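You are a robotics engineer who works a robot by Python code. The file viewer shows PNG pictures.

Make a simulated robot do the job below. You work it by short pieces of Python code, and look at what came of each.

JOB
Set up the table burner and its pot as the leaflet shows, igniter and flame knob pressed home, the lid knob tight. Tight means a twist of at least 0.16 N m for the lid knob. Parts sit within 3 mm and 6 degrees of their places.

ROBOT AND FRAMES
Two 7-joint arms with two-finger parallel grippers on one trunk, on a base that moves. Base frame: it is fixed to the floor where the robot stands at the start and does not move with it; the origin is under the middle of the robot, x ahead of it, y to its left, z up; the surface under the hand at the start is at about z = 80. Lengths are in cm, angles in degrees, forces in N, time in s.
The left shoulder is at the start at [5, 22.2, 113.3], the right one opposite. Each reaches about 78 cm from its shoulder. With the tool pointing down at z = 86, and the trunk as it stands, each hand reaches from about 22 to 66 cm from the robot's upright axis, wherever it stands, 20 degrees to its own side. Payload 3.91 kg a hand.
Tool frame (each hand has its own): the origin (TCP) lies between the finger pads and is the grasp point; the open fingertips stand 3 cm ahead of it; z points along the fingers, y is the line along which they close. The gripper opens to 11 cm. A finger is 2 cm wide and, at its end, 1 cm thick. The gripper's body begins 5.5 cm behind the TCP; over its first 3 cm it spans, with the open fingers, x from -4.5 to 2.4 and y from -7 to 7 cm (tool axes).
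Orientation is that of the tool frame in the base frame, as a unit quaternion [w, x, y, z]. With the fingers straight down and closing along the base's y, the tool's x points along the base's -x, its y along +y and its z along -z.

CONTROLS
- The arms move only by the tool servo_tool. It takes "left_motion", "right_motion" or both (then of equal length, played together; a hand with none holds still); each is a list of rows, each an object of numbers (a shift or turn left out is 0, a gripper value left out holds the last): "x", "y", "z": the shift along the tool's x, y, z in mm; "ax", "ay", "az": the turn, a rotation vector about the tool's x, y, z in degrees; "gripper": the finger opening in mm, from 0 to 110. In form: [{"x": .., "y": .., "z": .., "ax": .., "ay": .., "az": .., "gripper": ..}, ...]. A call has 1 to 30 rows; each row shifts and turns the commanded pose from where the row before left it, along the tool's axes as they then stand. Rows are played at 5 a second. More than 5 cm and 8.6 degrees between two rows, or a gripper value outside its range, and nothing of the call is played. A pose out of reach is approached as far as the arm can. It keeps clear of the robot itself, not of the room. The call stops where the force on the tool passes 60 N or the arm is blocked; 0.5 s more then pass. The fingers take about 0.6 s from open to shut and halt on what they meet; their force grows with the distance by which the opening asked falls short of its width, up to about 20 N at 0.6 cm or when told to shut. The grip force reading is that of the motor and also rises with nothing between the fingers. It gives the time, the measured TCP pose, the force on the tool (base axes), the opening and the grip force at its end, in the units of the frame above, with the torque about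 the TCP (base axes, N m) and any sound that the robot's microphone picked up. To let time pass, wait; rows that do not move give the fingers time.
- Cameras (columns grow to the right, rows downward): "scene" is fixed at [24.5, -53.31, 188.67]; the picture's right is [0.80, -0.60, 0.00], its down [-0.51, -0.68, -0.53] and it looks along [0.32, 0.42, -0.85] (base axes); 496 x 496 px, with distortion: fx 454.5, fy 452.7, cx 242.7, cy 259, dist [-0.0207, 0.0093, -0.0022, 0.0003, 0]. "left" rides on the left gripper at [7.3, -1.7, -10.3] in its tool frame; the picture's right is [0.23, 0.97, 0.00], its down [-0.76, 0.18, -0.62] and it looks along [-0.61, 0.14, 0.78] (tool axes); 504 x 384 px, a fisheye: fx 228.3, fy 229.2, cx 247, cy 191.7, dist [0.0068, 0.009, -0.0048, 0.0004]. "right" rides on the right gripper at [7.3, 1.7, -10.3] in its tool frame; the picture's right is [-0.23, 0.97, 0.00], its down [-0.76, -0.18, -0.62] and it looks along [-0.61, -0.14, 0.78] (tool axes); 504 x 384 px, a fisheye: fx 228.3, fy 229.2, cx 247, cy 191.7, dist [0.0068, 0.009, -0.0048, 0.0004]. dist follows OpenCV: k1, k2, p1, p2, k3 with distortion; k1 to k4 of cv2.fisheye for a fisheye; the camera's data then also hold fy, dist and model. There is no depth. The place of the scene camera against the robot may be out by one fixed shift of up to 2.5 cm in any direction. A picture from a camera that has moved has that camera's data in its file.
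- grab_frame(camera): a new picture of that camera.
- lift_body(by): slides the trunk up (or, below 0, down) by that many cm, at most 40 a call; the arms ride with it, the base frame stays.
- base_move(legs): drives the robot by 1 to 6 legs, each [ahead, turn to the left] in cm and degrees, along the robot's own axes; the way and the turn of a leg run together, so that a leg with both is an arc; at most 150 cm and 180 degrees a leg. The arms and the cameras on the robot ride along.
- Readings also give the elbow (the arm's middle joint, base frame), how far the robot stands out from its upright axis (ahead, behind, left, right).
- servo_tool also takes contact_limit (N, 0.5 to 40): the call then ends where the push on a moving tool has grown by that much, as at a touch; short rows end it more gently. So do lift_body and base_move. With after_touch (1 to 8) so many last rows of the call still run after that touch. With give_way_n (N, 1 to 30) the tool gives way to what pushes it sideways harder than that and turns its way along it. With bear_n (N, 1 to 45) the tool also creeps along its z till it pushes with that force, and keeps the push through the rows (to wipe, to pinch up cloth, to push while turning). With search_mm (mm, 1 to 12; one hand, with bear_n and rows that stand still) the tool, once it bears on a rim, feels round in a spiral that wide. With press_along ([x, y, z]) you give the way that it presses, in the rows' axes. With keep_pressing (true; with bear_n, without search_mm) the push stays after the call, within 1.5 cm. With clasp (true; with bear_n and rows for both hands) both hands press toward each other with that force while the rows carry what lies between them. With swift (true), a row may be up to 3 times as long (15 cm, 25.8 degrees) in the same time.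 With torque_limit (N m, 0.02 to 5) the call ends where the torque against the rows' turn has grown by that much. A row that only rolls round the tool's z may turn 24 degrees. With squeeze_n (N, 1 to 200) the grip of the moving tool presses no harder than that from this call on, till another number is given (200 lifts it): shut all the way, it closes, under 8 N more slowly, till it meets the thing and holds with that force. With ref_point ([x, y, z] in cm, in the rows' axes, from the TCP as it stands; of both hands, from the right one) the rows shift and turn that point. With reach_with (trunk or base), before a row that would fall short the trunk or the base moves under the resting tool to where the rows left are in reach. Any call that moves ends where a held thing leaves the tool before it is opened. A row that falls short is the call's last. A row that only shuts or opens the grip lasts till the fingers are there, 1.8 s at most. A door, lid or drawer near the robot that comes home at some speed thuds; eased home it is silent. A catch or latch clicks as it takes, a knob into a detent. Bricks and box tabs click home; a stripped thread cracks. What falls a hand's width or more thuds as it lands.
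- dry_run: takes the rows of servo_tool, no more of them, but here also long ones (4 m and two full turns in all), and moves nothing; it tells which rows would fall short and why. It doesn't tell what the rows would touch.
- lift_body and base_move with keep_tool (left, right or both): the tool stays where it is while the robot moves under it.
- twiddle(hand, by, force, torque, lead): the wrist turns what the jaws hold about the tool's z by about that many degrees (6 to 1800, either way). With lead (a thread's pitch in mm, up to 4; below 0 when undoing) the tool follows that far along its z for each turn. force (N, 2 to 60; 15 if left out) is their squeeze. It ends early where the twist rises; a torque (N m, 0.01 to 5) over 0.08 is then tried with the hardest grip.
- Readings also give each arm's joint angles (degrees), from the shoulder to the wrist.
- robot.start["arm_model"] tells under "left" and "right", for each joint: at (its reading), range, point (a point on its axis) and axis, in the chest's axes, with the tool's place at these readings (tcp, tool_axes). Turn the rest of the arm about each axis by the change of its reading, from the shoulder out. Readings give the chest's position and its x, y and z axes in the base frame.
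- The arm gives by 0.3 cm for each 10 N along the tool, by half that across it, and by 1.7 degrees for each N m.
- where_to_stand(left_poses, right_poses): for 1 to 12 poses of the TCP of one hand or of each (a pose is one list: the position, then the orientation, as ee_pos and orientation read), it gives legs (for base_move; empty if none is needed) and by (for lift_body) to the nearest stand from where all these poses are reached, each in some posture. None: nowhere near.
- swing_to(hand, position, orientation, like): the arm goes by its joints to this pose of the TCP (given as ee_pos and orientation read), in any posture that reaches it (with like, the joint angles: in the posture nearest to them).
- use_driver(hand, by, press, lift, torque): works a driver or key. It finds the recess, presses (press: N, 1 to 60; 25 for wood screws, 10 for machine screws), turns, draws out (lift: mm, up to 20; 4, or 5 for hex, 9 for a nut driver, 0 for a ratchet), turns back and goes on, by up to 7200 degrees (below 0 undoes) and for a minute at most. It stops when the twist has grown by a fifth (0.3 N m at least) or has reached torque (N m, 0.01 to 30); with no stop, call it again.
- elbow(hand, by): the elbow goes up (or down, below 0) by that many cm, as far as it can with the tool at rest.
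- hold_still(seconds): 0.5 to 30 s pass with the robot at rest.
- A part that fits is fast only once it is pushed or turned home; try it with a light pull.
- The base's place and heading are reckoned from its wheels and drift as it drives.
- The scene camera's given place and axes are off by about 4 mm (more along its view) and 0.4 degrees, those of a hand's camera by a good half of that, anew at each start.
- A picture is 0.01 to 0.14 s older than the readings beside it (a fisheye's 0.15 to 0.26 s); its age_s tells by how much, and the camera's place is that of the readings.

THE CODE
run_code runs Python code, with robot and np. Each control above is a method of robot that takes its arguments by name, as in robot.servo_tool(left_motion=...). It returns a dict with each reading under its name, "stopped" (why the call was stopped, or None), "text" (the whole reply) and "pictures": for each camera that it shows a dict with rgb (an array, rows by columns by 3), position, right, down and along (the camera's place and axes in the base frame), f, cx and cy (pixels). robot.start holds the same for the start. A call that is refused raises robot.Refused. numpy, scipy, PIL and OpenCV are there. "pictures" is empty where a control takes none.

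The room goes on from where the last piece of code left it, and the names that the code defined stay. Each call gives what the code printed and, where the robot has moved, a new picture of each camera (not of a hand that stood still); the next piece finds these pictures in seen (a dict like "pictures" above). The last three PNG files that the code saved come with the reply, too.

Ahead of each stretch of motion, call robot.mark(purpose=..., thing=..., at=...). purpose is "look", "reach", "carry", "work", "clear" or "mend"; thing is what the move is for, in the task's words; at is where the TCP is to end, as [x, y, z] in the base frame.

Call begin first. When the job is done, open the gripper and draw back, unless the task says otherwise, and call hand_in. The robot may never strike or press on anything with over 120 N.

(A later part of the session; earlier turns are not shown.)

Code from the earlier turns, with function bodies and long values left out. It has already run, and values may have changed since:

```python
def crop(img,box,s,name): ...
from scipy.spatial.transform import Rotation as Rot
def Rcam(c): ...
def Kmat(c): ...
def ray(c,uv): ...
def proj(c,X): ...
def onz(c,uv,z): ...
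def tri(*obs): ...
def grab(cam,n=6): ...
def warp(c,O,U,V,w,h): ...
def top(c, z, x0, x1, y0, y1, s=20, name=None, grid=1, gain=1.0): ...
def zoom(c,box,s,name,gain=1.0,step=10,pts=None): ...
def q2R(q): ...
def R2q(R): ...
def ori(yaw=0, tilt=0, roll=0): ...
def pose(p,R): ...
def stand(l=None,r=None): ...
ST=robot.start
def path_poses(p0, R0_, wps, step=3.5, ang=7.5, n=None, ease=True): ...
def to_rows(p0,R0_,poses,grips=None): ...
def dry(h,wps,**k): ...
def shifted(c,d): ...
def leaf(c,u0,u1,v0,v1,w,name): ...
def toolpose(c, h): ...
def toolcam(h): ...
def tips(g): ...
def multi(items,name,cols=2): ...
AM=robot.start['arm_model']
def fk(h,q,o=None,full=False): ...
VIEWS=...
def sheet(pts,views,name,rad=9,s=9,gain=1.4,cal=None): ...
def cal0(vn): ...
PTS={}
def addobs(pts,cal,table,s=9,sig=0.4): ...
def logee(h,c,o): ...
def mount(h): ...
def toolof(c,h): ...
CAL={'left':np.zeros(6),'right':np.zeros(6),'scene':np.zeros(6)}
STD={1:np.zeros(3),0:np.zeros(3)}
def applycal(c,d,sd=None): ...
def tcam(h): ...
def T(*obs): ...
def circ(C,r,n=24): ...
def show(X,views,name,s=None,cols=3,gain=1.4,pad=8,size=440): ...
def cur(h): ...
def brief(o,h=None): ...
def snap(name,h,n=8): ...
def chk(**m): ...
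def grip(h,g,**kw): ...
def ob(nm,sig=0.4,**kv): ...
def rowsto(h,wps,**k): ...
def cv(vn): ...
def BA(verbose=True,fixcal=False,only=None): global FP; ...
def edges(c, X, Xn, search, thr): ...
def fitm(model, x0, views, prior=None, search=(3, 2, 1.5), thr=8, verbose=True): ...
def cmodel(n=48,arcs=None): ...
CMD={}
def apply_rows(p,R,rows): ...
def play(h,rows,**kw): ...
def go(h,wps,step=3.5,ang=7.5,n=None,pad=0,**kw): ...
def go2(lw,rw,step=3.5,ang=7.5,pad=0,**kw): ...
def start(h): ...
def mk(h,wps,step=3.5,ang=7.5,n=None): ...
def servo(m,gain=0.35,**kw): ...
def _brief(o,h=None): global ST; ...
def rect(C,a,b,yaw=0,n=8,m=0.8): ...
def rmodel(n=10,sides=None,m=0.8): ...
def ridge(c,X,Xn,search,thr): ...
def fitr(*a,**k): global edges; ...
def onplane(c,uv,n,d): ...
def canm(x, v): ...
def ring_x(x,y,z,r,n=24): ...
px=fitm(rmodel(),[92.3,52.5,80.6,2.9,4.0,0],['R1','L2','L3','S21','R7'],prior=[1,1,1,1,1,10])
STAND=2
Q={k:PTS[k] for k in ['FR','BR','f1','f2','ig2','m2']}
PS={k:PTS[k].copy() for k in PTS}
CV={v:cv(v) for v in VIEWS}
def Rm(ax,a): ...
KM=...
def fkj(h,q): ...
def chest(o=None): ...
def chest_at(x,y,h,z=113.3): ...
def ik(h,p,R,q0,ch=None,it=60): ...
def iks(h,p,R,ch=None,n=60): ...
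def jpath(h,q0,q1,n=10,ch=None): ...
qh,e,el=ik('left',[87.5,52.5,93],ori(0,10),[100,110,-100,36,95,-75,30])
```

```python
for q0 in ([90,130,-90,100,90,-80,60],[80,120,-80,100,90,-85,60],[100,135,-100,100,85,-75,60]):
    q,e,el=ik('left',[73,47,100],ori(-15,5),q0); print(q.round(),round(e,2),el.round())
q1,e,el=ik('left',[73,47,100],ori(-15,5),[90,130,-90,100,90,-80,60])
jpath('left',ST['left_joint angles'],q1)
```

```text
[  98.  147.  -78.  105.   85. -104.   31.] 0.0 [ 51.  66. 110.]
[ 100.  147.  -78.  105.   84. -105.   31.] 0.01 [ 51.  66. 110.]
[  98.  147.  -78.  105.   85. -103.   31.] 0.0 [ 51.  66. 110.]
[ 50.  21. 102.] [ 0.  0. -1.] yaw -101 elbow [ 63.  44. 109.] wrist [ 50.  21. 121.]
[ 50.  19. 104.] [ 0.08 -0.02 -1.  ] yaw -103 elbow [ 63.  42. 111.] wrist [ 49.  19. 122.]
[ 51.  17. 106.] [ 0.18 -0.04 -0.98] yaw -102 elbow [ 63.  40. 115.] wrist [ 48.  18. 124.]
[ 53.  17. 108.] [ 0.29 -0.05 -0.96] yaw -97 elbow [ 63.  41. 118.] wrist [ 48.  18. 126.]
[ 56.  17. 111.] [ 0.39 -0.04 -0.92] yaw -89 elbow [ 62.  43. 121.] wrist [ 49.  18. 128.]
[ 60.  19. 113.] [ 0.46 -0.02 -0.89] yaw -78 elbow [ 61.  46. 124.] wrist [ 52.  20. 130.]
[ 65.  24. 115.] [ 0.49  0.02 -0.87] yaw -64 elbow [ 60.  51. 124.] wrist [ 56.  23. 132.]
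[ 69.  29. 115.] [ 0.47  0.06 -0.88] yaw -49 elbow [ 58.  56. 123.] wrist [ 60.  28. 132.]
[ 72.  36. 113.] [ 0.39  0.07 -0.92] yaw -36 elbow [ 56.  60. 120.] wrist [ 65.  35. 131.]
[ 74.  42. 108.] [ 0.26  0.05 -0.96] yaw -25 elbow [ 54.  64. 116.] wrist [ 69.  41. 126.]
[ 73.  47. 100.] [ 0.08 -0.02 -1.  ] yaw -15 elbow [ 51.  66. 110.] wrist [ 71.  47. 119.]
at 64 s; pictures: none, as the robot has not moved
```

```python
q1,e,el=ik('left',[82,53,100],ori(-3,10),[90,130,-90,70,90,-80,30]); print(q1.round(),e)
jpath('left',ST['left_joint angles'],q1)
```

```text
[ 84. 144. -82.  81.  90. -86.  25.] 0.00023231213901947368
[ 50.  21. 102.] [ 0.  0. -1.] yaw -101 elbow [ 63.  44. 109.] wrist [ 50.  21. 121.]
[ 50.  18. 103.] [ 0.03 -0.   -1.  ] yaw -102 elbow [ 63.  42. 111.] wrist [ 50.  18. 122.]
[ 52.  16. 104.] [ 0.09 -0.01 -1.  ] yaw -99 elbow [ 63.  40. 114.] wrist [ 50.  16. 123.]
[ 54.  15. 106.] [ 0.17 -0.01 -0.99] yaw -94 elbow [ 63.  40. 118.] wrist [ 51.  15. 124.]
[ 58.  15. 108.] [ 0.24 -0.02 -0.97] yaw -85 elbow [ 62.  42. 121.] wrist [ 54.  15. 126.]
[ 64.  16. 110.] [ 0.31 -0.01 -0.95] yaw -74 elbow [ 61.  45. 123.] wrist [ 58.  17. 128.]
[ 69.  20. 112.] [ 0.36 -0.   -0.93] yaw -60 elbow [ 60.  48. 125.] wrist [ 63.  20. 130.]
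[ 75.  26. 113.] [ 0.37  0.01 -0.93] yaw -46 elbow [ 59.  53. 125.] wrist [ 68.  26. 131.]
[ 80.  35. 112.] [ 0.35  0.02 -0.94] yaw -31 elbow [ 57.  57. 123.] wrist [ 73.  34. 130.]
[ 82.  44. 108.] [ 0.28  0.02 -0.96] yaw -16 elbow [ 55.  62. 120.] wrist [ 77.  44. 126.]
[ 82.  53. 100.] [ 0.17 -0.01 -0.98] yaw -3 elbow [ 52.  65. 116.] wrist [ 79.  53. 119.]
at 64 s; pictures: none, as the robot has not moved
```

```python
robot.mark(purpose='reach',thing='valve panel',at=[91.6,52.3,83.3])
o=robot.swing_to(hand='left',position=[82,53,100],orientation=R2q(ori(-3,10)),like=[float(a) for a in q1]); brief(o,'left'); CMD.pop('left',None)
snap('L23','left')
o=go('left',[([88.5,52.4,92],ori(0,10),96),([90.6,52.3,88],ori(0,10),96)])
snap('L24','left'); snap('S24','scene')
p24=fitm(rmodel(),px,['L24'],prior=[1,1,.01,.2,.2,10],search=(8,5,3,1.5))
p23=fitm(rmodel(),px,['L23'],prior=[1,1,.01,.2,.2,10],search=(5,3,1.5))
show(rect(p24[:3],*p24[3:])[0],['L24','L23'],'a.png',pad=20,size=700)
```

```text
t=68.7
 left p=[82.07, 52.91, 100.0] F=[0.8, 0.5, -0.1] M=[-0.01, -0.04, 0.03] gap=10.99 gf=0.2 q=[83.9, 143.3, -82.2, 81.0, 90.0, -86.0, 24.9]
  cam left [81.94 52.98 99.97] [ 0.172 -0.01  -0.985] -3.0
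t=70.1
 left p=[90.75, 52.23, 88.05] F=[0.8, -0.6, 0.6] M=[-0.05, 0.01, 0.01] gap=9.58 gf=0.1 q=[99.6, 123.2, -103.5, 46.0, 87.7, -72.5, 13.4]
  cam left [90.78 52.16 88.07] [ 0.177 -0.002 -0.984] -0.2
   err vs cmd [ 0.18 -0.14  0.07] [-0.08 -0.19 -0.25]
[92.4  51.93 80.6   2.96  4.14 -0.44] {'L24': (40, 0.13)}
[92.26 51.91 80.6   2.93  4.12 -0.61] {'L23': (40, 0.14)}
at 70 s; pictures: scene, left, a.png
```

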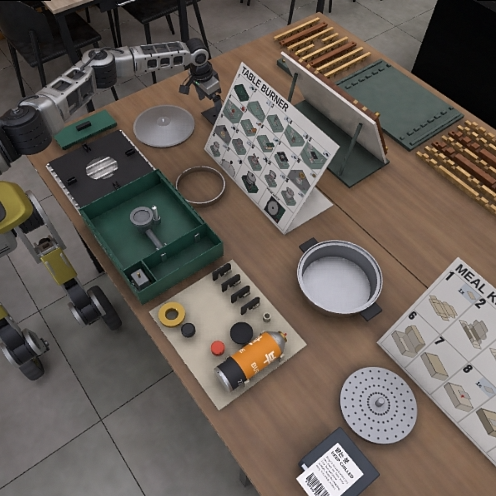

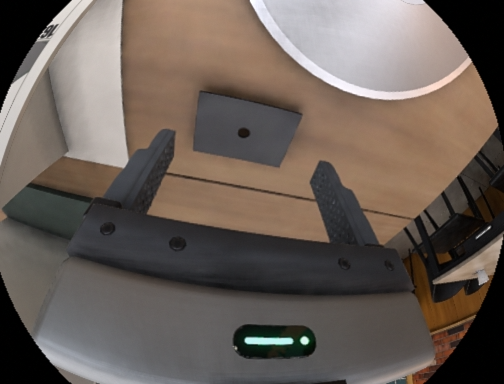

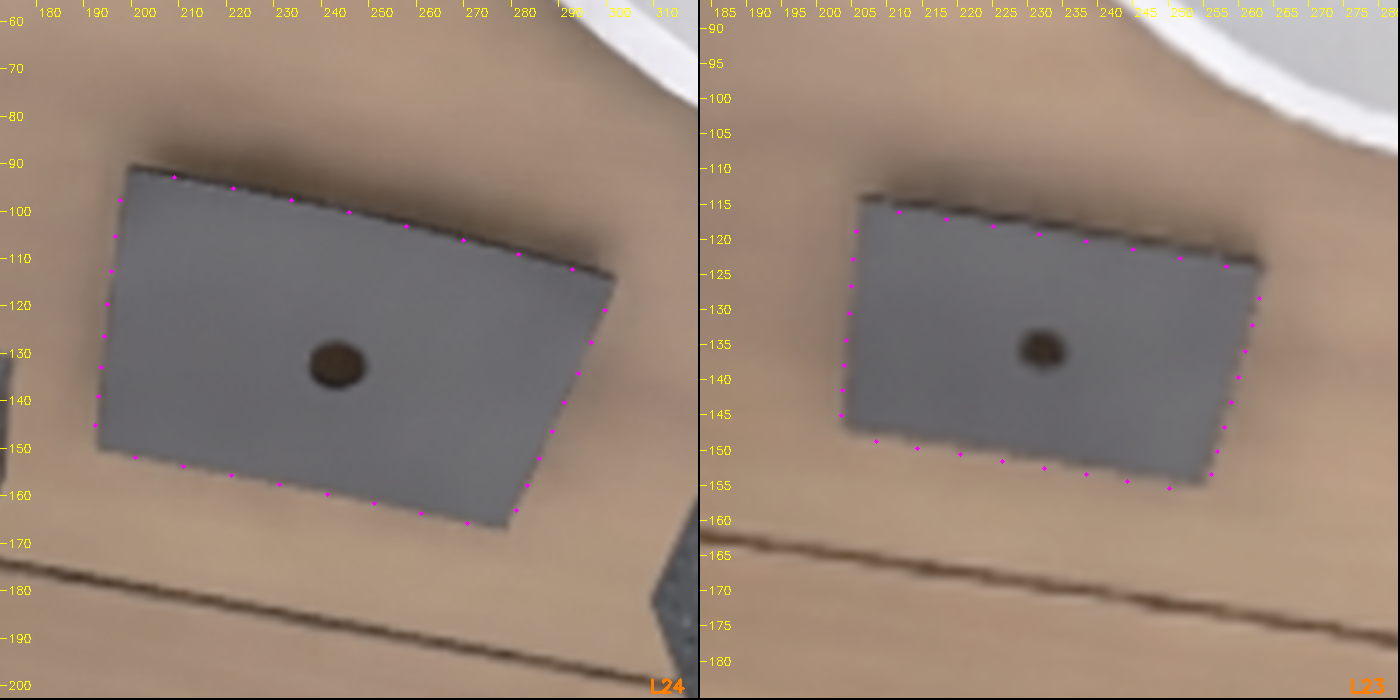

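```python
pj=fitm(rmodel(),p24,['L23','L24'],prior=[1,1,1,.2,.2,10])
Rg=ori(-0.5,10)
o=go('left',[([92.0,51.93,85.5],Rg,92),([92.0,51.93,84.3],Rg,92)],step=1.2)
snap('L25','left'); p25=fitm(rmodel(),p24,['L25'],prior=[1,1,.01,.05,.05,10],search=(5,3,1.5))
p,R=cur('left'); print('tip',p+R.apply([0,0,3]))
show(rect(p25[:3],*p25[3:])[0],['L25'],'a.png',pad=30,size=800)
```

```text
[92.38 51.92 80.6   2.95  4.14 -0.45] {'L23': (40, 0.39), 'L24': (40, 0.18)}
t=71.4
 left p=[92.0, 51.83, 84.43] F=[0.5, -0.4, 0.5] M=[-0.01, -0.01, -0.02] gap=9.2 gf=0.0 q=[110.2, 117.8, -113.5, 33.4, 88.1, -69.1, 7.5]
  cam left [92.05 51.9  84.39] [ 0.178 -0.002 -0.984] -0.3
   err vs cmd [ 0.05 -0.03  0.09] [-0.05 -0.25  0.21]
[92.24 51.97 80.6   2.96  4.13 -0.23] {'L25': (39, 0.13)}
tip [92.58587511 51.89318528 81.43429114]
at 71 s; pictures: scene, left, a.png
```

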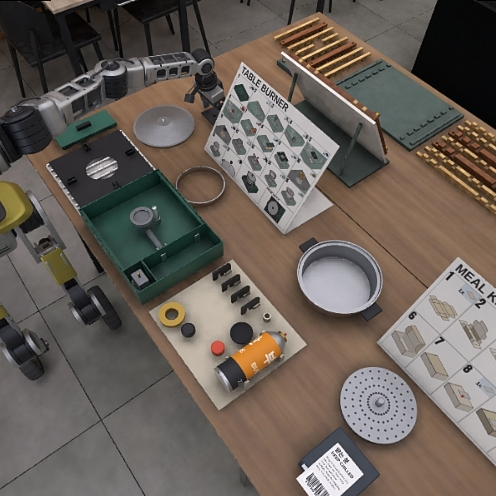

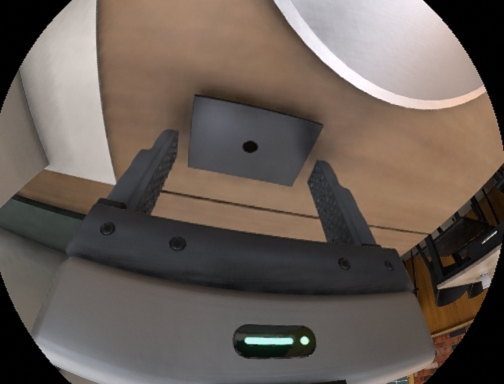

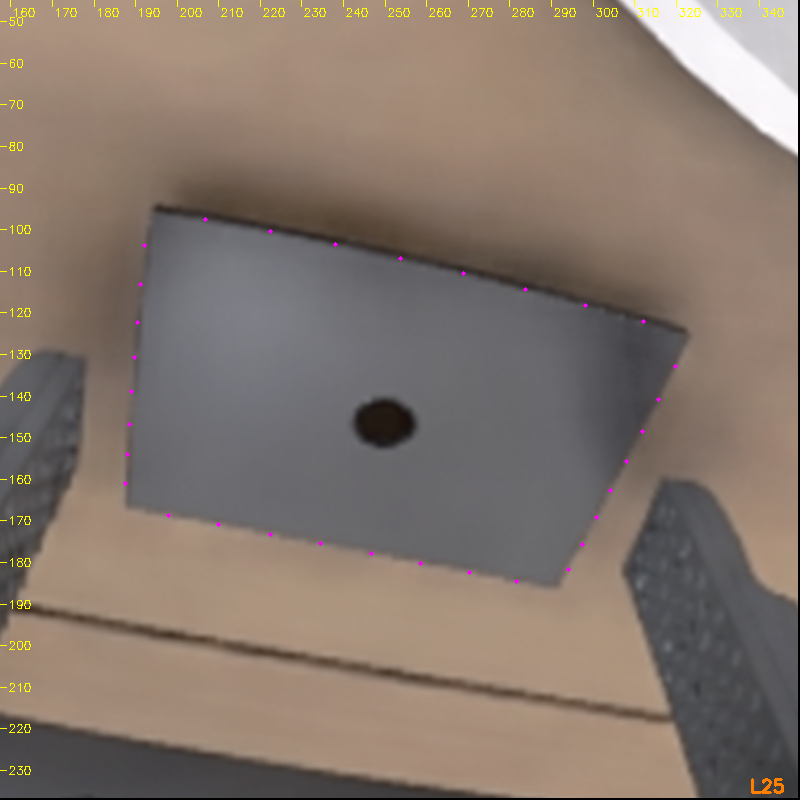

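```python
o=go('left',[([91.85,51.97,82.8],Rg)],step=0.2,contact_limit=3)
p,R=cur('left'); print('low corner',p+R.apply([0.95,0,3.04]))
snap('L26','left'); zoom(VIEWS['L26'][0],(150,70,350,230),5,'a.png',1.4)
```

```text
t=73.7
 left p=[91.82, 51.92, 83.18] F=[0.1, 0.1, 0.0] M=[0.04, 0.02, -0.04] gap=9.2 gf=0.0 q=[113.1, 117.9, -116.2, 32.2, 87.8, -68.0, 6.8]
 | stopped in row 8 (left hand): the force on the tool changed by as much as was asked; the commanded pose now lies on the row's line, as far along as the tool got
  cam left [91.9  51.98 83.16] [ 0.18  -0.001 -0.984] -0.3
low corner [91.51006182 51.97764964 80.00298313]
at 74 s; pictures: scene, left, a.png
```

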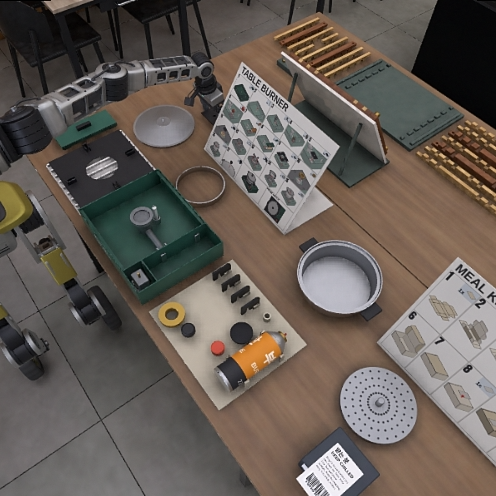

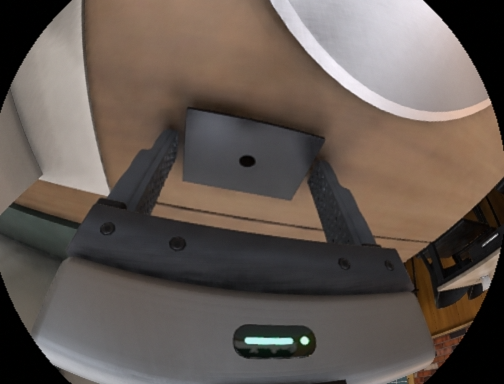

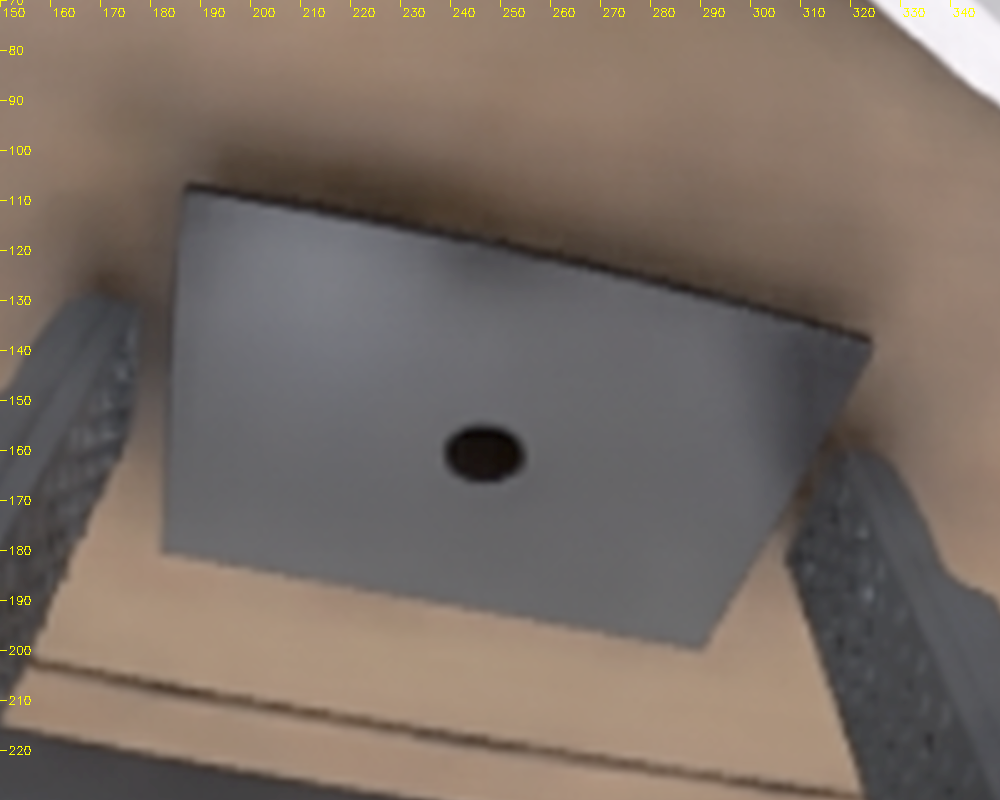

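```python
o=play('left',[{'gripper':0}])
snap('L27','left')
robot.mark(purpose='carry',thing='valve panel',at=[37.9,8.25,90.5])
p,R=start('left')
o=go('left',[(p+[-0.5,0,2.5],R),([88,52,91],R)],step=1.8)
snap('L28','left')
multi([(VIEWS['L27'][0],(160,85,340,220),3.8,1.4,None),(VIEWS['L28'][0],(160,85,340,220),3.8,1.4,None)],'a.png')
```

```text
t=75.3
 left p=[91.8, 51.94, 83.18] F=[-0.1, -0.3, 1.5] M=[-0.06, 0.03, -0.04] gap=8.13 gf=20.2 q=[113.4, 117.6, -116.4, 31.7, 87.8, -68.1, 6.5]
  cam left [91.87 51.98 83.17] [ 0.178  0.001 -0.984] -0.2
   err vs cmd [-0.03  0.01  0.  ] [0.1  0.13 0.02]
t=76.9
 left p=[88.17, 52.17, 90.89] F=[0.4, -1.1, 0.0] M=[0.03, -0.01, -0.03] gap=8.13 gf=20.5 q=[93.9, 130.2, -97.0, 60.1, 86.2, -75.8, 20.2]
  cam left [88.17 52.09 90.93] [ 0.173  0.002 -0.985] -0.2
   err vs cmd [ 0.17  0.09 -0.07] [0.12 0.35 0.04]
at 77 s; pictures: scene, left, a.png
```

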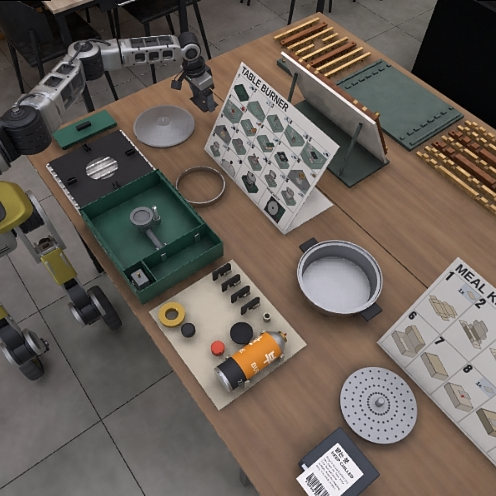

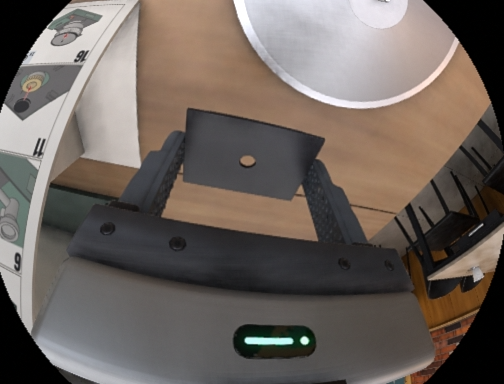

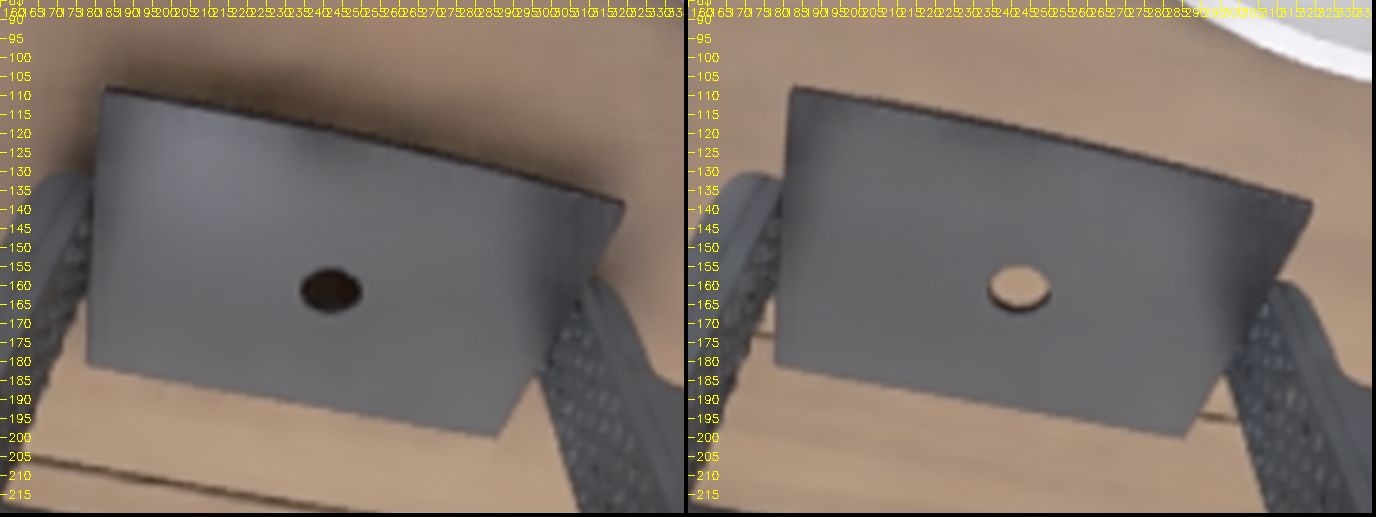

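```python
del PTS['ig2']
BA()
def w2o(X,st=None):
    # world -> odometry frame of the present stand
    sd=STD[STAND if st is None else st]; Q=Rot.from_euler('z',sd[2],degrees=True); O=np.array([48,24,0.])
    return Q.inv().apply(np.array(X,float)-O-[sd[0],sd[1],0])+O
def o2w(X,st=None):
    sd=STD[STAND if st is None else st]; Q=Rot.from_euler('z',sd[2],degrees=True); O=np.array([48,24,0.])
    return Q.apply(np.array(X,float)-O)+O+[sd[0],sd[1],0]
r21=fitr(rmodel(m=0.8),[38.35,8.15,87.05,2.89,4.0,0],['R21','R0','R1','S','L0','L1','R18','L22'],prior=[1,1,1,1,1,10],thr=5)
print(w2o(r21[:3]),STD[2])
# panel in the tool frame
CAMO=lambda vn: applycal(VIEWS[vn][0],CAL[VIEWS[vn][1]])
def toolv(vn): return toolof(VIEWS[vn][0],VIEWS[vn][1])
def wtool(vn):
    c,h,st=VIEWS[vn]; t=tcam(h); w=cv(vn); R=Rcam(w)@Rcam(t).T
    return w['position']-R@t['position'],Rot.from_matrix(R)
p27=fitm(rmodel(),[*o2w([92.24,51.97,80.55]),2.96,4.13,0],['L27'],prior=[1,1,1,.01,.01,10],search=(6,4,2,1.5))
p,R=wtool('L27'); pan_t=R.inv().apply(p27[:3]-p); pan_R=R.inv()*Rot.from_euler('z',p27[5],degrees=True); print(pan_t,R.apply([0,0,1]))
Rp=Rot.from_euler('z',-STD[2][2],degrees=True)*pan_R.inv()
hov=w2o([r21[0],r21[1],90.3])-Rp.apply(pan_t); print(hov)
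dry('left',[([76,49,96],ori(-10,10)),([58,28,98],ori(-10,10)),([40,10,97],Rp),(hov,Rp)])
```

```text
rms 0.63 FP [ 0.94  0.18  3.03 80.28] [0.02 0.03 0.08 0.13]
left [-0.14 -0.14  0.23  0.11  0.4   0.04] [0.04 0.06 0.08 0.13 0.11 0.08]
right [ 0.24  0.18  0.54  0.21  0.26 -0.05] [0.03 0.07 0.09 0.15 0.11 0.09]
scene [ 0.7   0.3   1.34 -0.05 -0.07 -0.14] [0.44 0.43 0.34 0.2  0.21 0.13]
{1: array([0., 0., 0.]), 0: array([-0.05,  0.59, -0.09]), 2: array([ 0.34, -0.01,  0.18])}
bad [('R0', 'm2', array([ 0.3, -1. ])), ('R11', 'v1', array([ 0., -1.])), ('S1', 'v2', array([-0.1, -1.1]))]
[38.44  8.3  87.16  2.87  4.02  0.3 ] {'R21': (40, 0.5), 'R0': (39, 0.23), 'R1': (37, 0.26), 'S': (34, 0.25), 'L0': (25, 0.26), 'L1': (37, 0.25), 'R18': (20, 0.46), 'L22': (31, 0.5)}
[38.05059556  8.33992026 87.15871874] [ 0.33838253 -0.01318106  0.18196451]
[92.62 52.16 80.69  2.96  4.13  0.25] {'L27': (40, 0.19)}
[-0.04897843  0.0439961   2.52327648] [ 0.17756015  0.00116434 -0.98410926]
[37.55397787  8.2968131  92.77442344]
every row is in reach
at 77 s; pictures: scene
```

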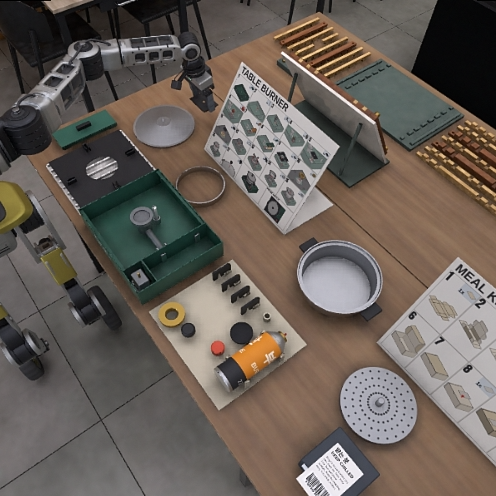

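```python
o=go('left',[([76,49,96],ori(-10,10)),([58,28,97],ori(-10,10)),([43,10,94.5],Rp)])
snap('L29','left'); snap('S29','scene')
r29=fitr(rmodel(m=0.8),r21,['L29'],prior=[1,1,1,.01,.01,3],thr=5,search=(5,3,2,1.5))
show(np.vstack([rect(r29[:3],*r29[3:])[0],[[r29[0],r29[1],88.4]]]),['L29'],'a.png',pad=40,size=1000,gain=1.5)
```

```text
DRY: left hand would fall short: row 6 (row 6: joint 2, 6 at its end (1 is at the shoulder); short by 3.5 cm and 0.0 degrees; another posture of the arm reaches the last pose; with reach_with the robot looks for a place from which the rows are in reach)
Traceback (most recent call last):
  File "code52", line 2, in <module>
    o=go('left',[([76,49,96],ori(-10,10)),([58,28,97],ori(-10,10)),([43,10,94.5],Rp)])
  File "code29", line 23, in go
    def go(h,wps,step=3.5,ang=7.5,n=None,pad=0,**kw): return play(h,mk(h,wps,step,ang,n)+[{'x':0.0} for _ in range(pad)],**kw)
                                                             ~~~~^^^^^^^^^^^^^^^^^^^^^^^^^^^^^^^^^^^^^^^^^^^^^^^^^^^^^^^^^^^^^
  File "code29", line 22, in play
    def play(h,rows,**kw): return servo({h+'_motion':rows},**kw)
                                  ~~~~~^^^^^^^^^^^^^^^^^^^^^^^^^
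  File "code30", line 11, in servo
    if not chk(**m): raise SystemError('not moved')
                     ^^^^^^^^^^^^^^^^^^^^^^^^^^^^^^
SystemError: not moved
at 77 s; pictures: scene
```

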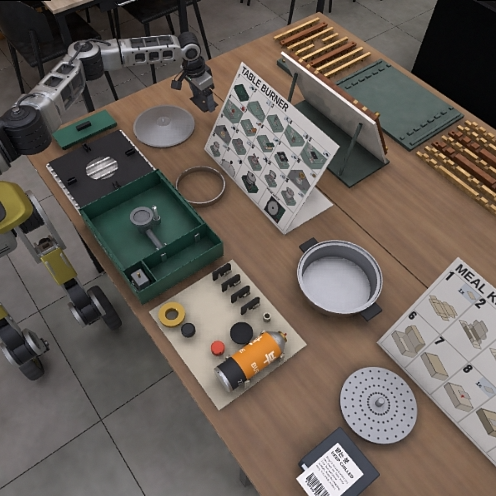

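```python
o=go('left',[([77,48,95],ori(-8,10)),([71,31,96],ori(-10,10)),([60,15,96],ori(-8,10)),([43,9,94.5],Rp)])
snap('L29','left'); snap('S29','scene')
r29=fitr(rmodel(m=0.8),r21,['L29'],prior=[1,1,1,.01,.01,3],thr=5,search=(5,3,2,1.5))
show(np.vstack([rect(r29[:3],*r29[3:])[0],[[r29[0],r29[1],88.4]]]),['L29'],'a.png',pad=40,size=1000,gain=1.5)
```

```text
t=82.0
 left p=[42.96, 9.17, 94.53] F=[0.5, -0.6, -0.2] M=[0.02, 0.02, -0.04] gap=8.13 gf=20.2 q=[97.6, 68.0, -99.5, 117.7, 84.9, -93.8, 138.5]
  cam left [42.87  9.19 94.36] [ 0.168 -0.002 -0.986] -0.7
   err vs cmd [-0.13  0.19 -0.14] [-0.08  0.56 -0.19]
[38.5   8.16 86.8   2.86  4.02 -0.  ] {'L29': (39, 0.24)}
at 82 s; pictures: scene, left, a.png
```

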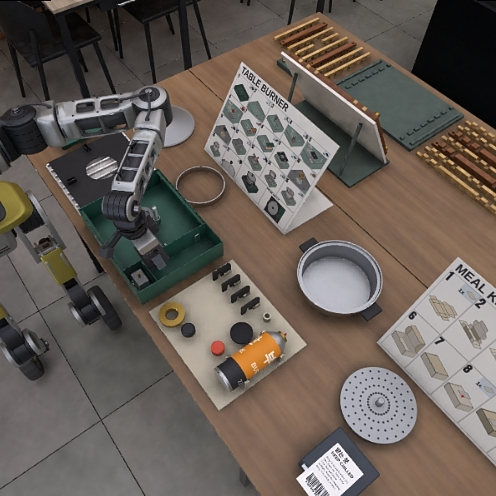

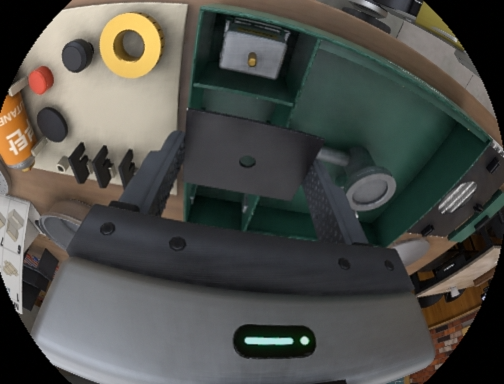

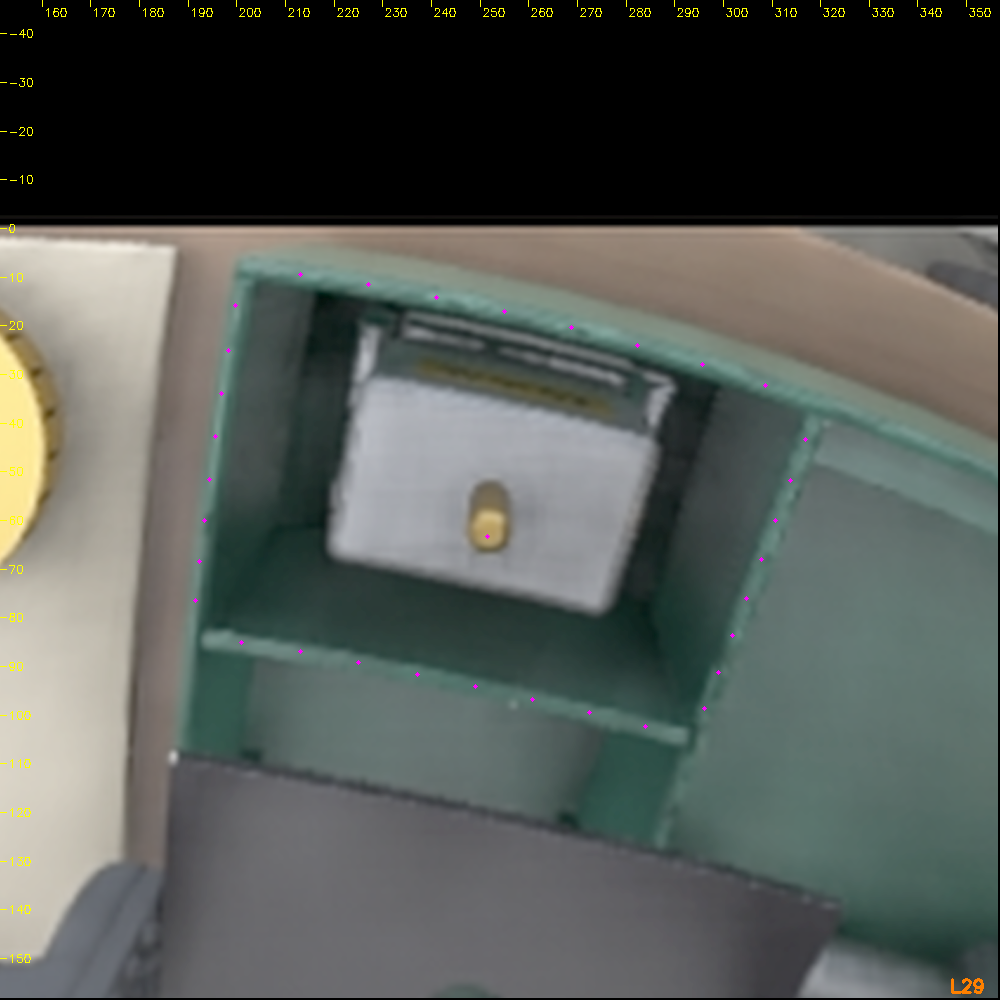

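```python
hov=w2o([38.44,8.17,90.0])-Rp.apply(pan_t)
o=go('left',[(hov+[0.5,0,1],Rp),(hov,Rp)],step=1.5,pad=1)
snap('L30','left')
r30=fitr(rmodel(m=0.85,sides={'L30':[2]}),[38.44,8.17,87.0,2.87,4.02,0],['L30'],prior=[1,.01,.01,.01,.01,3],thr=5,search=(5,3,2,1.5))
p,R=wtool('L30'); pc_=p+R.apply(pan_t); print('panel',pc_,np.degrees((R*pan_R).as_rotvec()))
p30=fitm(rmodel(),[*pc_,2.96,4.13,0],['L30'],prior=[1,1,1,.01,.01,10],search=(3,2,1.5))
Xr=rect(r30[:3],*r30[3:],m=1,n=9)[0]
show(np.vstack([Xr,[[38.44,8.17,88.4]]]),['L30'],'a.png',pad=40,size=1100,gain=1.6)
```

```text
t=83.4
 left p=[37.39, 8.3, 92.54] F=[-0.5, -0.4, -0.5] M=[0.02, -0.01, -0.03] gap=8.13 gf=19.8 q=[93.9, 58.2, -99.2, 116.9, 84.0, -92.2, 147.9]
  cam left [37.49  8.18 92.54] [ 0.171 -0.001 -0.985] -0.6
   err vs cmd [-0.07  0.01  0.06] [-0.04  0.39 -0.13]
[38.26  8.17 87.    2.87  4.02  0.14] {'L30': (10, 0.13)}
panel [38.35822884  8.17632714 90.0582499 ] [-0.04489365  0.39316242 -0.12666345]
[38.34  8.17 90.02  2.96  4.13  0.2 ] {'L30': (38, 0.42)}
at 83 s; pictures: scene, left, a.png
```

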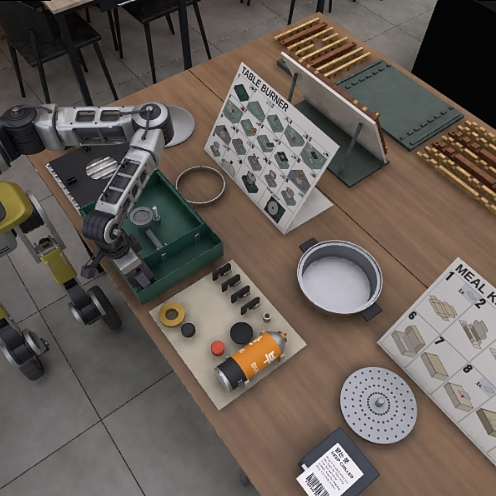

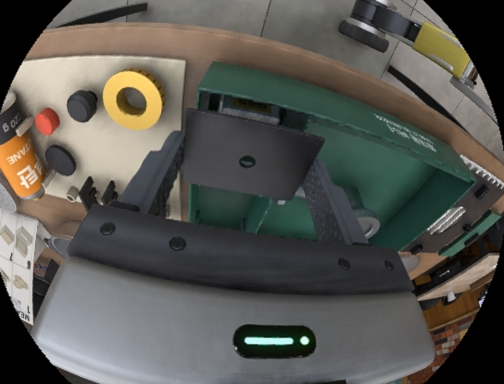

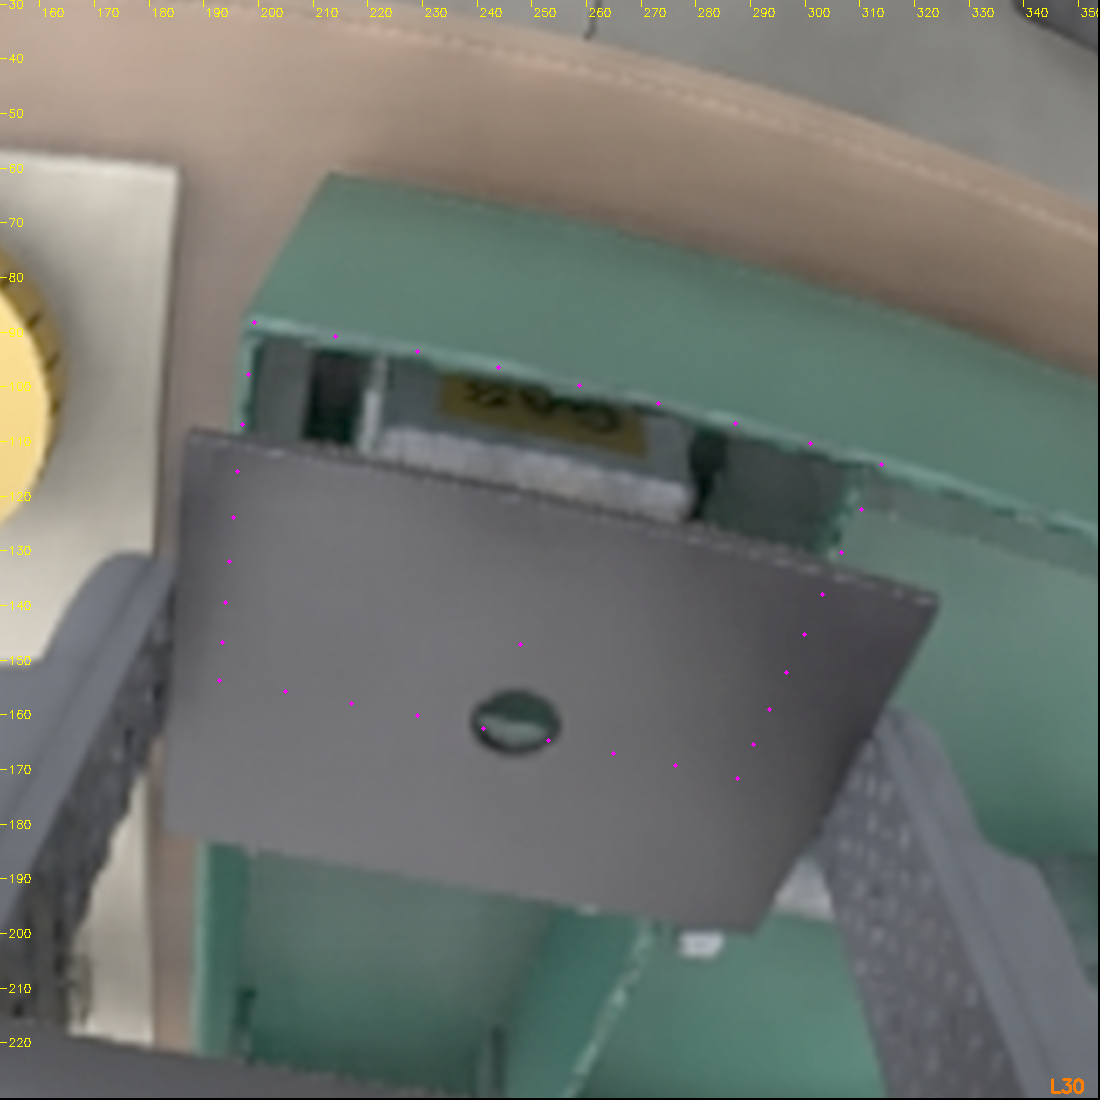

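```python
p,R=start('left'); tg=p+[-0.05,-0.12,0]
o=go('left',[(tg+[0,0,-0.8],R),(tg+[0,0,-3.2],R)],step=0.3,contact_limit=2.5)
snap('L31','left')
p,R=wtool('L31'); pc_=p+R.apply(pan_t); print('panel',pc_)
p31=fitm(rmodel(),[*pc_,2.96,4.13,0],['L31'],prior=[1,1,1,.01,.01,10],search=(3,2,1.5))
show(rect(p31[:3],*p31[3:])[0],['L31'],'a.png',pad=30,size=1100,gain=1.6)
```

```text
t=85.5
 left p=[37.5, 8.08, 91.21] F=[0.1, 0.7, 0.1] M=[0.01, -0.01, 0.01] gap=8.13 gf=19.8 q=[92.1, 57.9, -99.8, 116.5, 82.3, -90.7, 148.0]
 | stopped in row 8 (left hand): the force on the tool changed by as much as was asked; the commanded pose now lies on the row's line, as far along as the tool got
  cam left [37.44  8.17 91.14] [ 0.172 -0.001 -0.985] -0.7
panel [38.31397053  8.16746638 88.65981118]
[38.31  8.17 88.61  2.96  4.13  0.05] {'L31': (34, 0.21)}
at 85 s; pictures: scene, left, a.png
```

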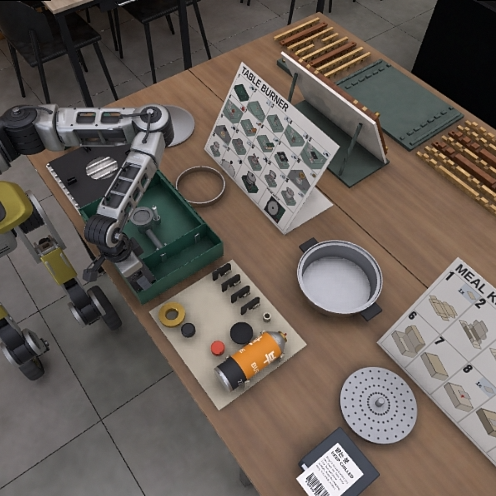

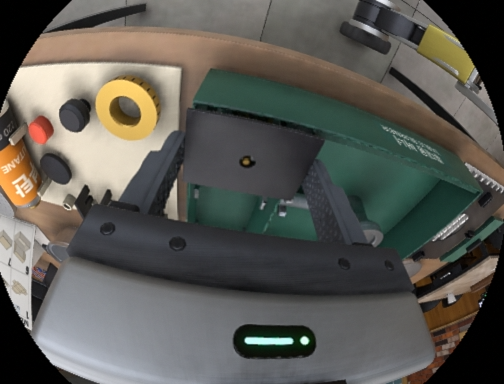

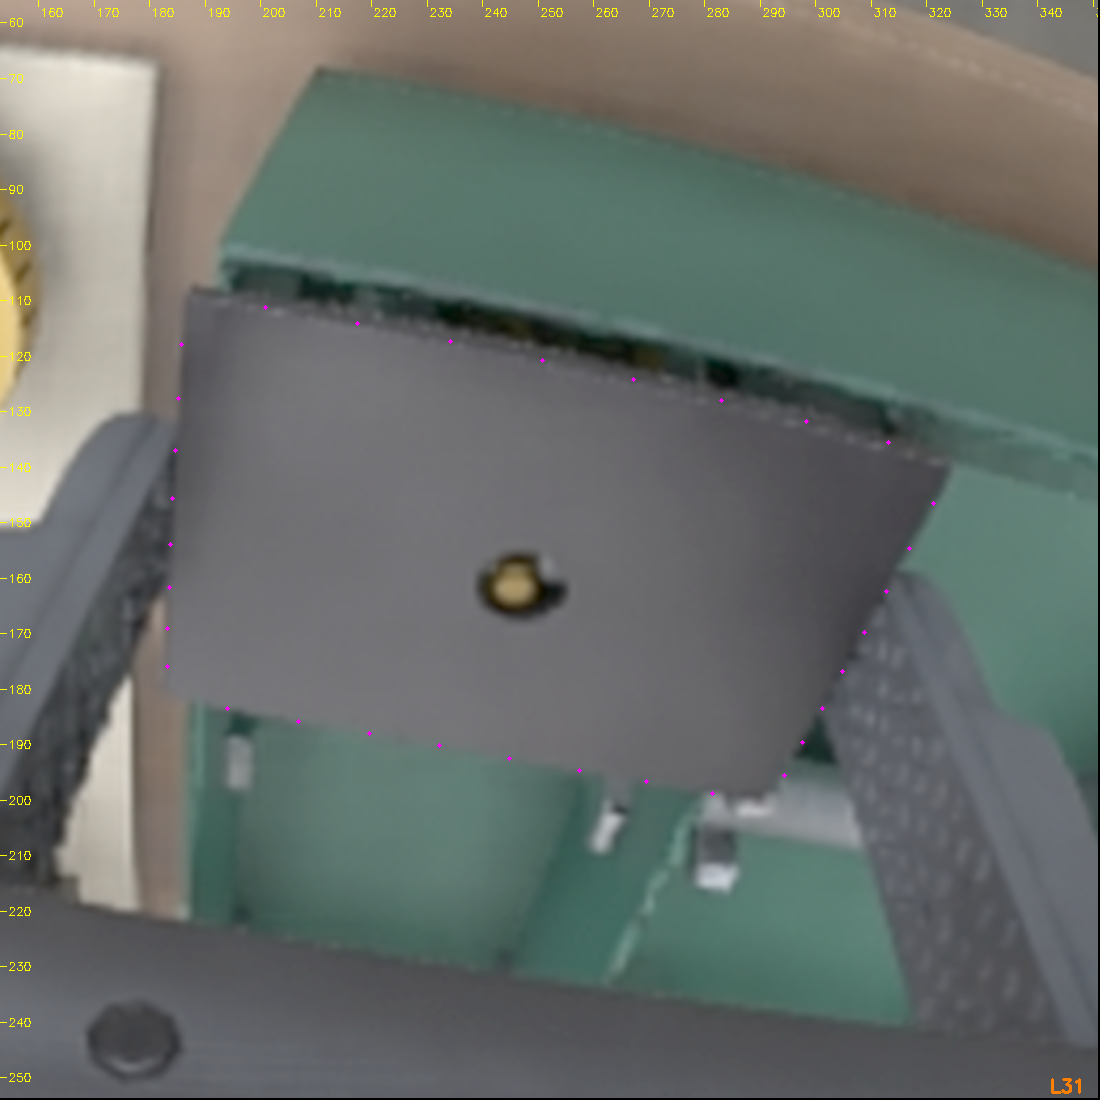

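```python
c=cv('L31')
for z in (88.2,88.35,88.5): print(z,onz(c,(246,161.8),z).round(2))
print('hole',onz(c,(247,161.3),88.62).round(2))
for z in (86.8,87.0): r31=fitr(rmodel(m=0.85,sides={'L31':[2]}),[38.3,8.1,z,2.87,4.02,0],['L31'],prior=[1,.01,.01,.01,.01,3],thr=5,search=(3,2,1.5)); print(onz(c,[(193.5,100),(316,127.7)],z).round(2))
print(T(('L29',(252,62)),('L31',(246,161.8))),T(('L29',(252,62)),('L31',(246,161.8)),('R21',(290.7,62))))
p,R=wtool('L31'); print(onplane(tcam('right'),[(241.7,185)],[0,0,1],-0.35))
```

```text
88.2 [38.74  8.15 88.2 ]
88.35 [38.61  8.13 88.35]
88.5 [38.48  8.11 88.5 ]
hole [38.32  8.14 88.62]
[38.3   8.1  86.8   2.87  4.02  0.  ] {'L31': (0, None)}
[[35.67  4.06 86.8 ]
 [35.73 12.24 86.8 ]]
[38.49  8.1  87.    2.87  4.02  0.02] {'L31': (10, 0.18)}
[[35.57  4.1  87.  ]
 [35.63 12.15 87.  ]]
(array([38.35,  8.13, 88.65]), [0.05, 0.05]) (array([38.39,  8.14, 88.59]), [0.05, 0.05, 0.02])
[[-0.12081529  0.03601047 -0.35      ]]
at 85 s; pictures: none, as the robot has not moved
```

```python
p,R=start('left'); tg=p+[0.12,-0.03,0]
o=go('left',[(tg+[0,0,-0.1],R),(tg+[0,0,-1.9],R)],step=0.2,contact_limit=3.5)
snap('L32','left')
p,R=wtool('L32'); pc_=p+R.apply(pan_t); print('panel',pc_)
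p32=fitm(rmodel(),[*pc_,2.96,4.13,0],['L32'],prior=[1,1,1,.01,.01,10],search=(3,2,1.5))
show(rect(p32[:3],*p32[3:])[0],['L32'],'a.png',pad=30,size=1100,gain=1.6)
```

```text
t=87.3
 left p=[37.51, 8.24, 90.28] F=[1.1, 0.7, 0.3] M=[-0.01, 0.03, 0.02] gap=8.13 gf=20.4 q=[91.0, 58.1, -100.2, 116.3, 81.1, -89.8, 147.9]
 | stopped in row 6 (left hand): the force on the tool changed by as much as was asked; the commanded pose now lies on the row's line, as far along as the tool got
  cam left [37.67  8.21 90.32] [ 0.169 -0.002 -0.986] -0.7
panel [38.530349    8.20830789 87.84155217]
[38.52  8.2  87.8   2.96  4.13  0.14] {'L32': (36, 0.27)}
at 87 s; pictures: scene, left, a.png
```

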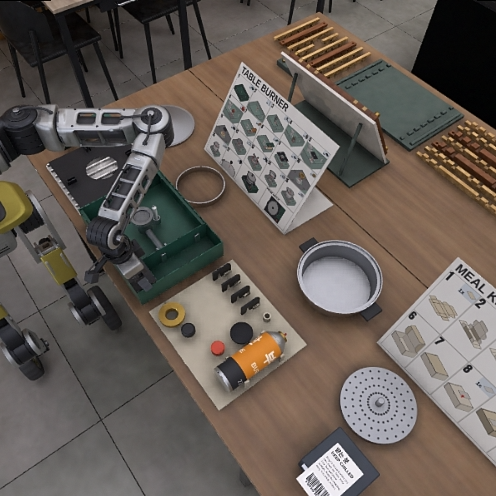

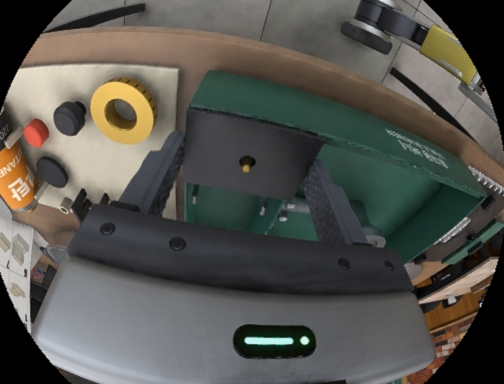

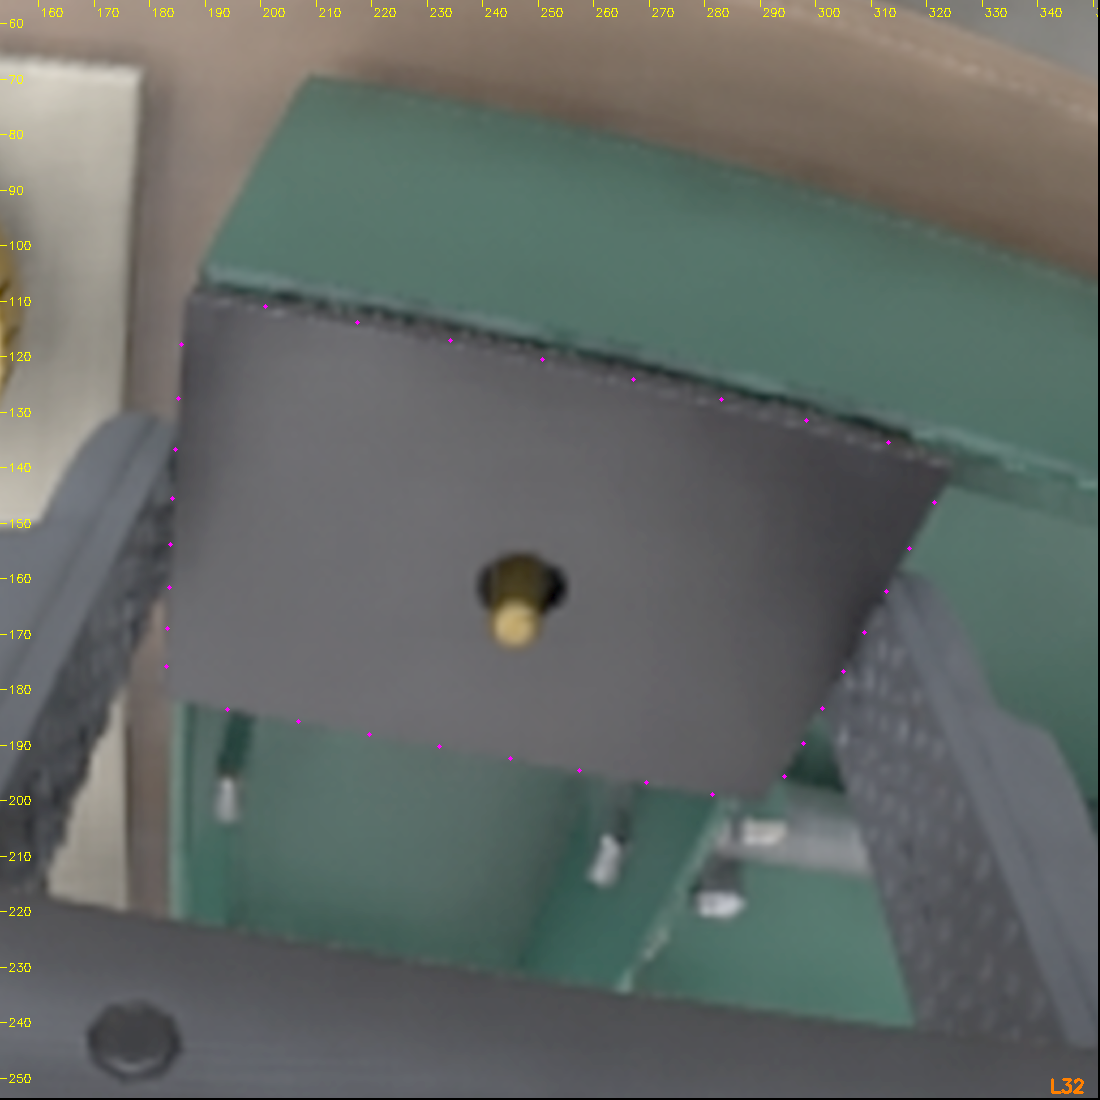

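```python
c=cv('L32')
for z in (86.9,87.1):
    r32=fitr(rmodel(m=0.85,sides={'L32':[2]}),[38.4,8.1,z,2.87,4.02,0],['L32'],prior=[1,.01,.01,.01,.01,3],thr=5,search=(3,2,1.5))
    print(onz(c,[(189.3,103.5),(190.7,104.7),(318.5,133.5),(185.3,190),(185.3,215),(281,203),(265.5,233)],z).round(2))
print(onz(c,[(187,108.8),(324.5,139.7),(183,180.7),(291,200)],87.8).round(2))
print(T(('L29',(252,62)),('L31',(246,161.8)),('L32',(245.7,168.3))),onz(c,(245.7,168.3),88.55))
multi([(VIEWS['L32'][0],(175,90,225,130),12,1.8,None),(VIEWS['L32'][0],(290,115,340,155),12,1.8,None),(VIEWS['L31'][0],(175,90,225,130),12,1.8,None),(VIEWS['L31'][0],(290,115,340,155),12,1.8,None)],'a.png')
zoom(VIEWS['L2'][0],(385,55,445,105),16,'b.png',1.8)
```

```text
[38.6   8.1  86.9   2.87  4.02  0.34] {'L32': (10, 0.04)}
[[35.7   4.03 86.9 ]
 [35.76  4.12 86.9 ]
 [35.82 12.2  86.9 ]
 [43.43  4.11 86.9 ]
 [46.98  4.15 86.9 ]
 [42.99 12.07 86.9 ]
 [47.85 12.14 86.9 ]]
[38.49  8.1  87.1   2.87  4.02  0.34] {'L32': (10, 0.0)}
[[35.59  4.07 87.1 ]
 [35.65  4.16 87.1 ]
 [35.71 12.1  87.1 ]
 [43.2   4.15 87.1 ]
 [46.68  4.19 87.1 ]
 [42.76 11.98 87.1 ]
 [47.54 12.05 87.1 ]]
[[35.57  4.11 87.8 ]
 [35.63 12.31 87.8 ]
 [41.4   4.09 87.8 ]
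 [41.42 12.28 87.8 ]]
(array([38.34,  8.12, 88.68]), [0.06, 0.04, 0.03]) [38.48355215  8.11493131 88.55      ]
at 87 s; pictures: a.png, b.png
```

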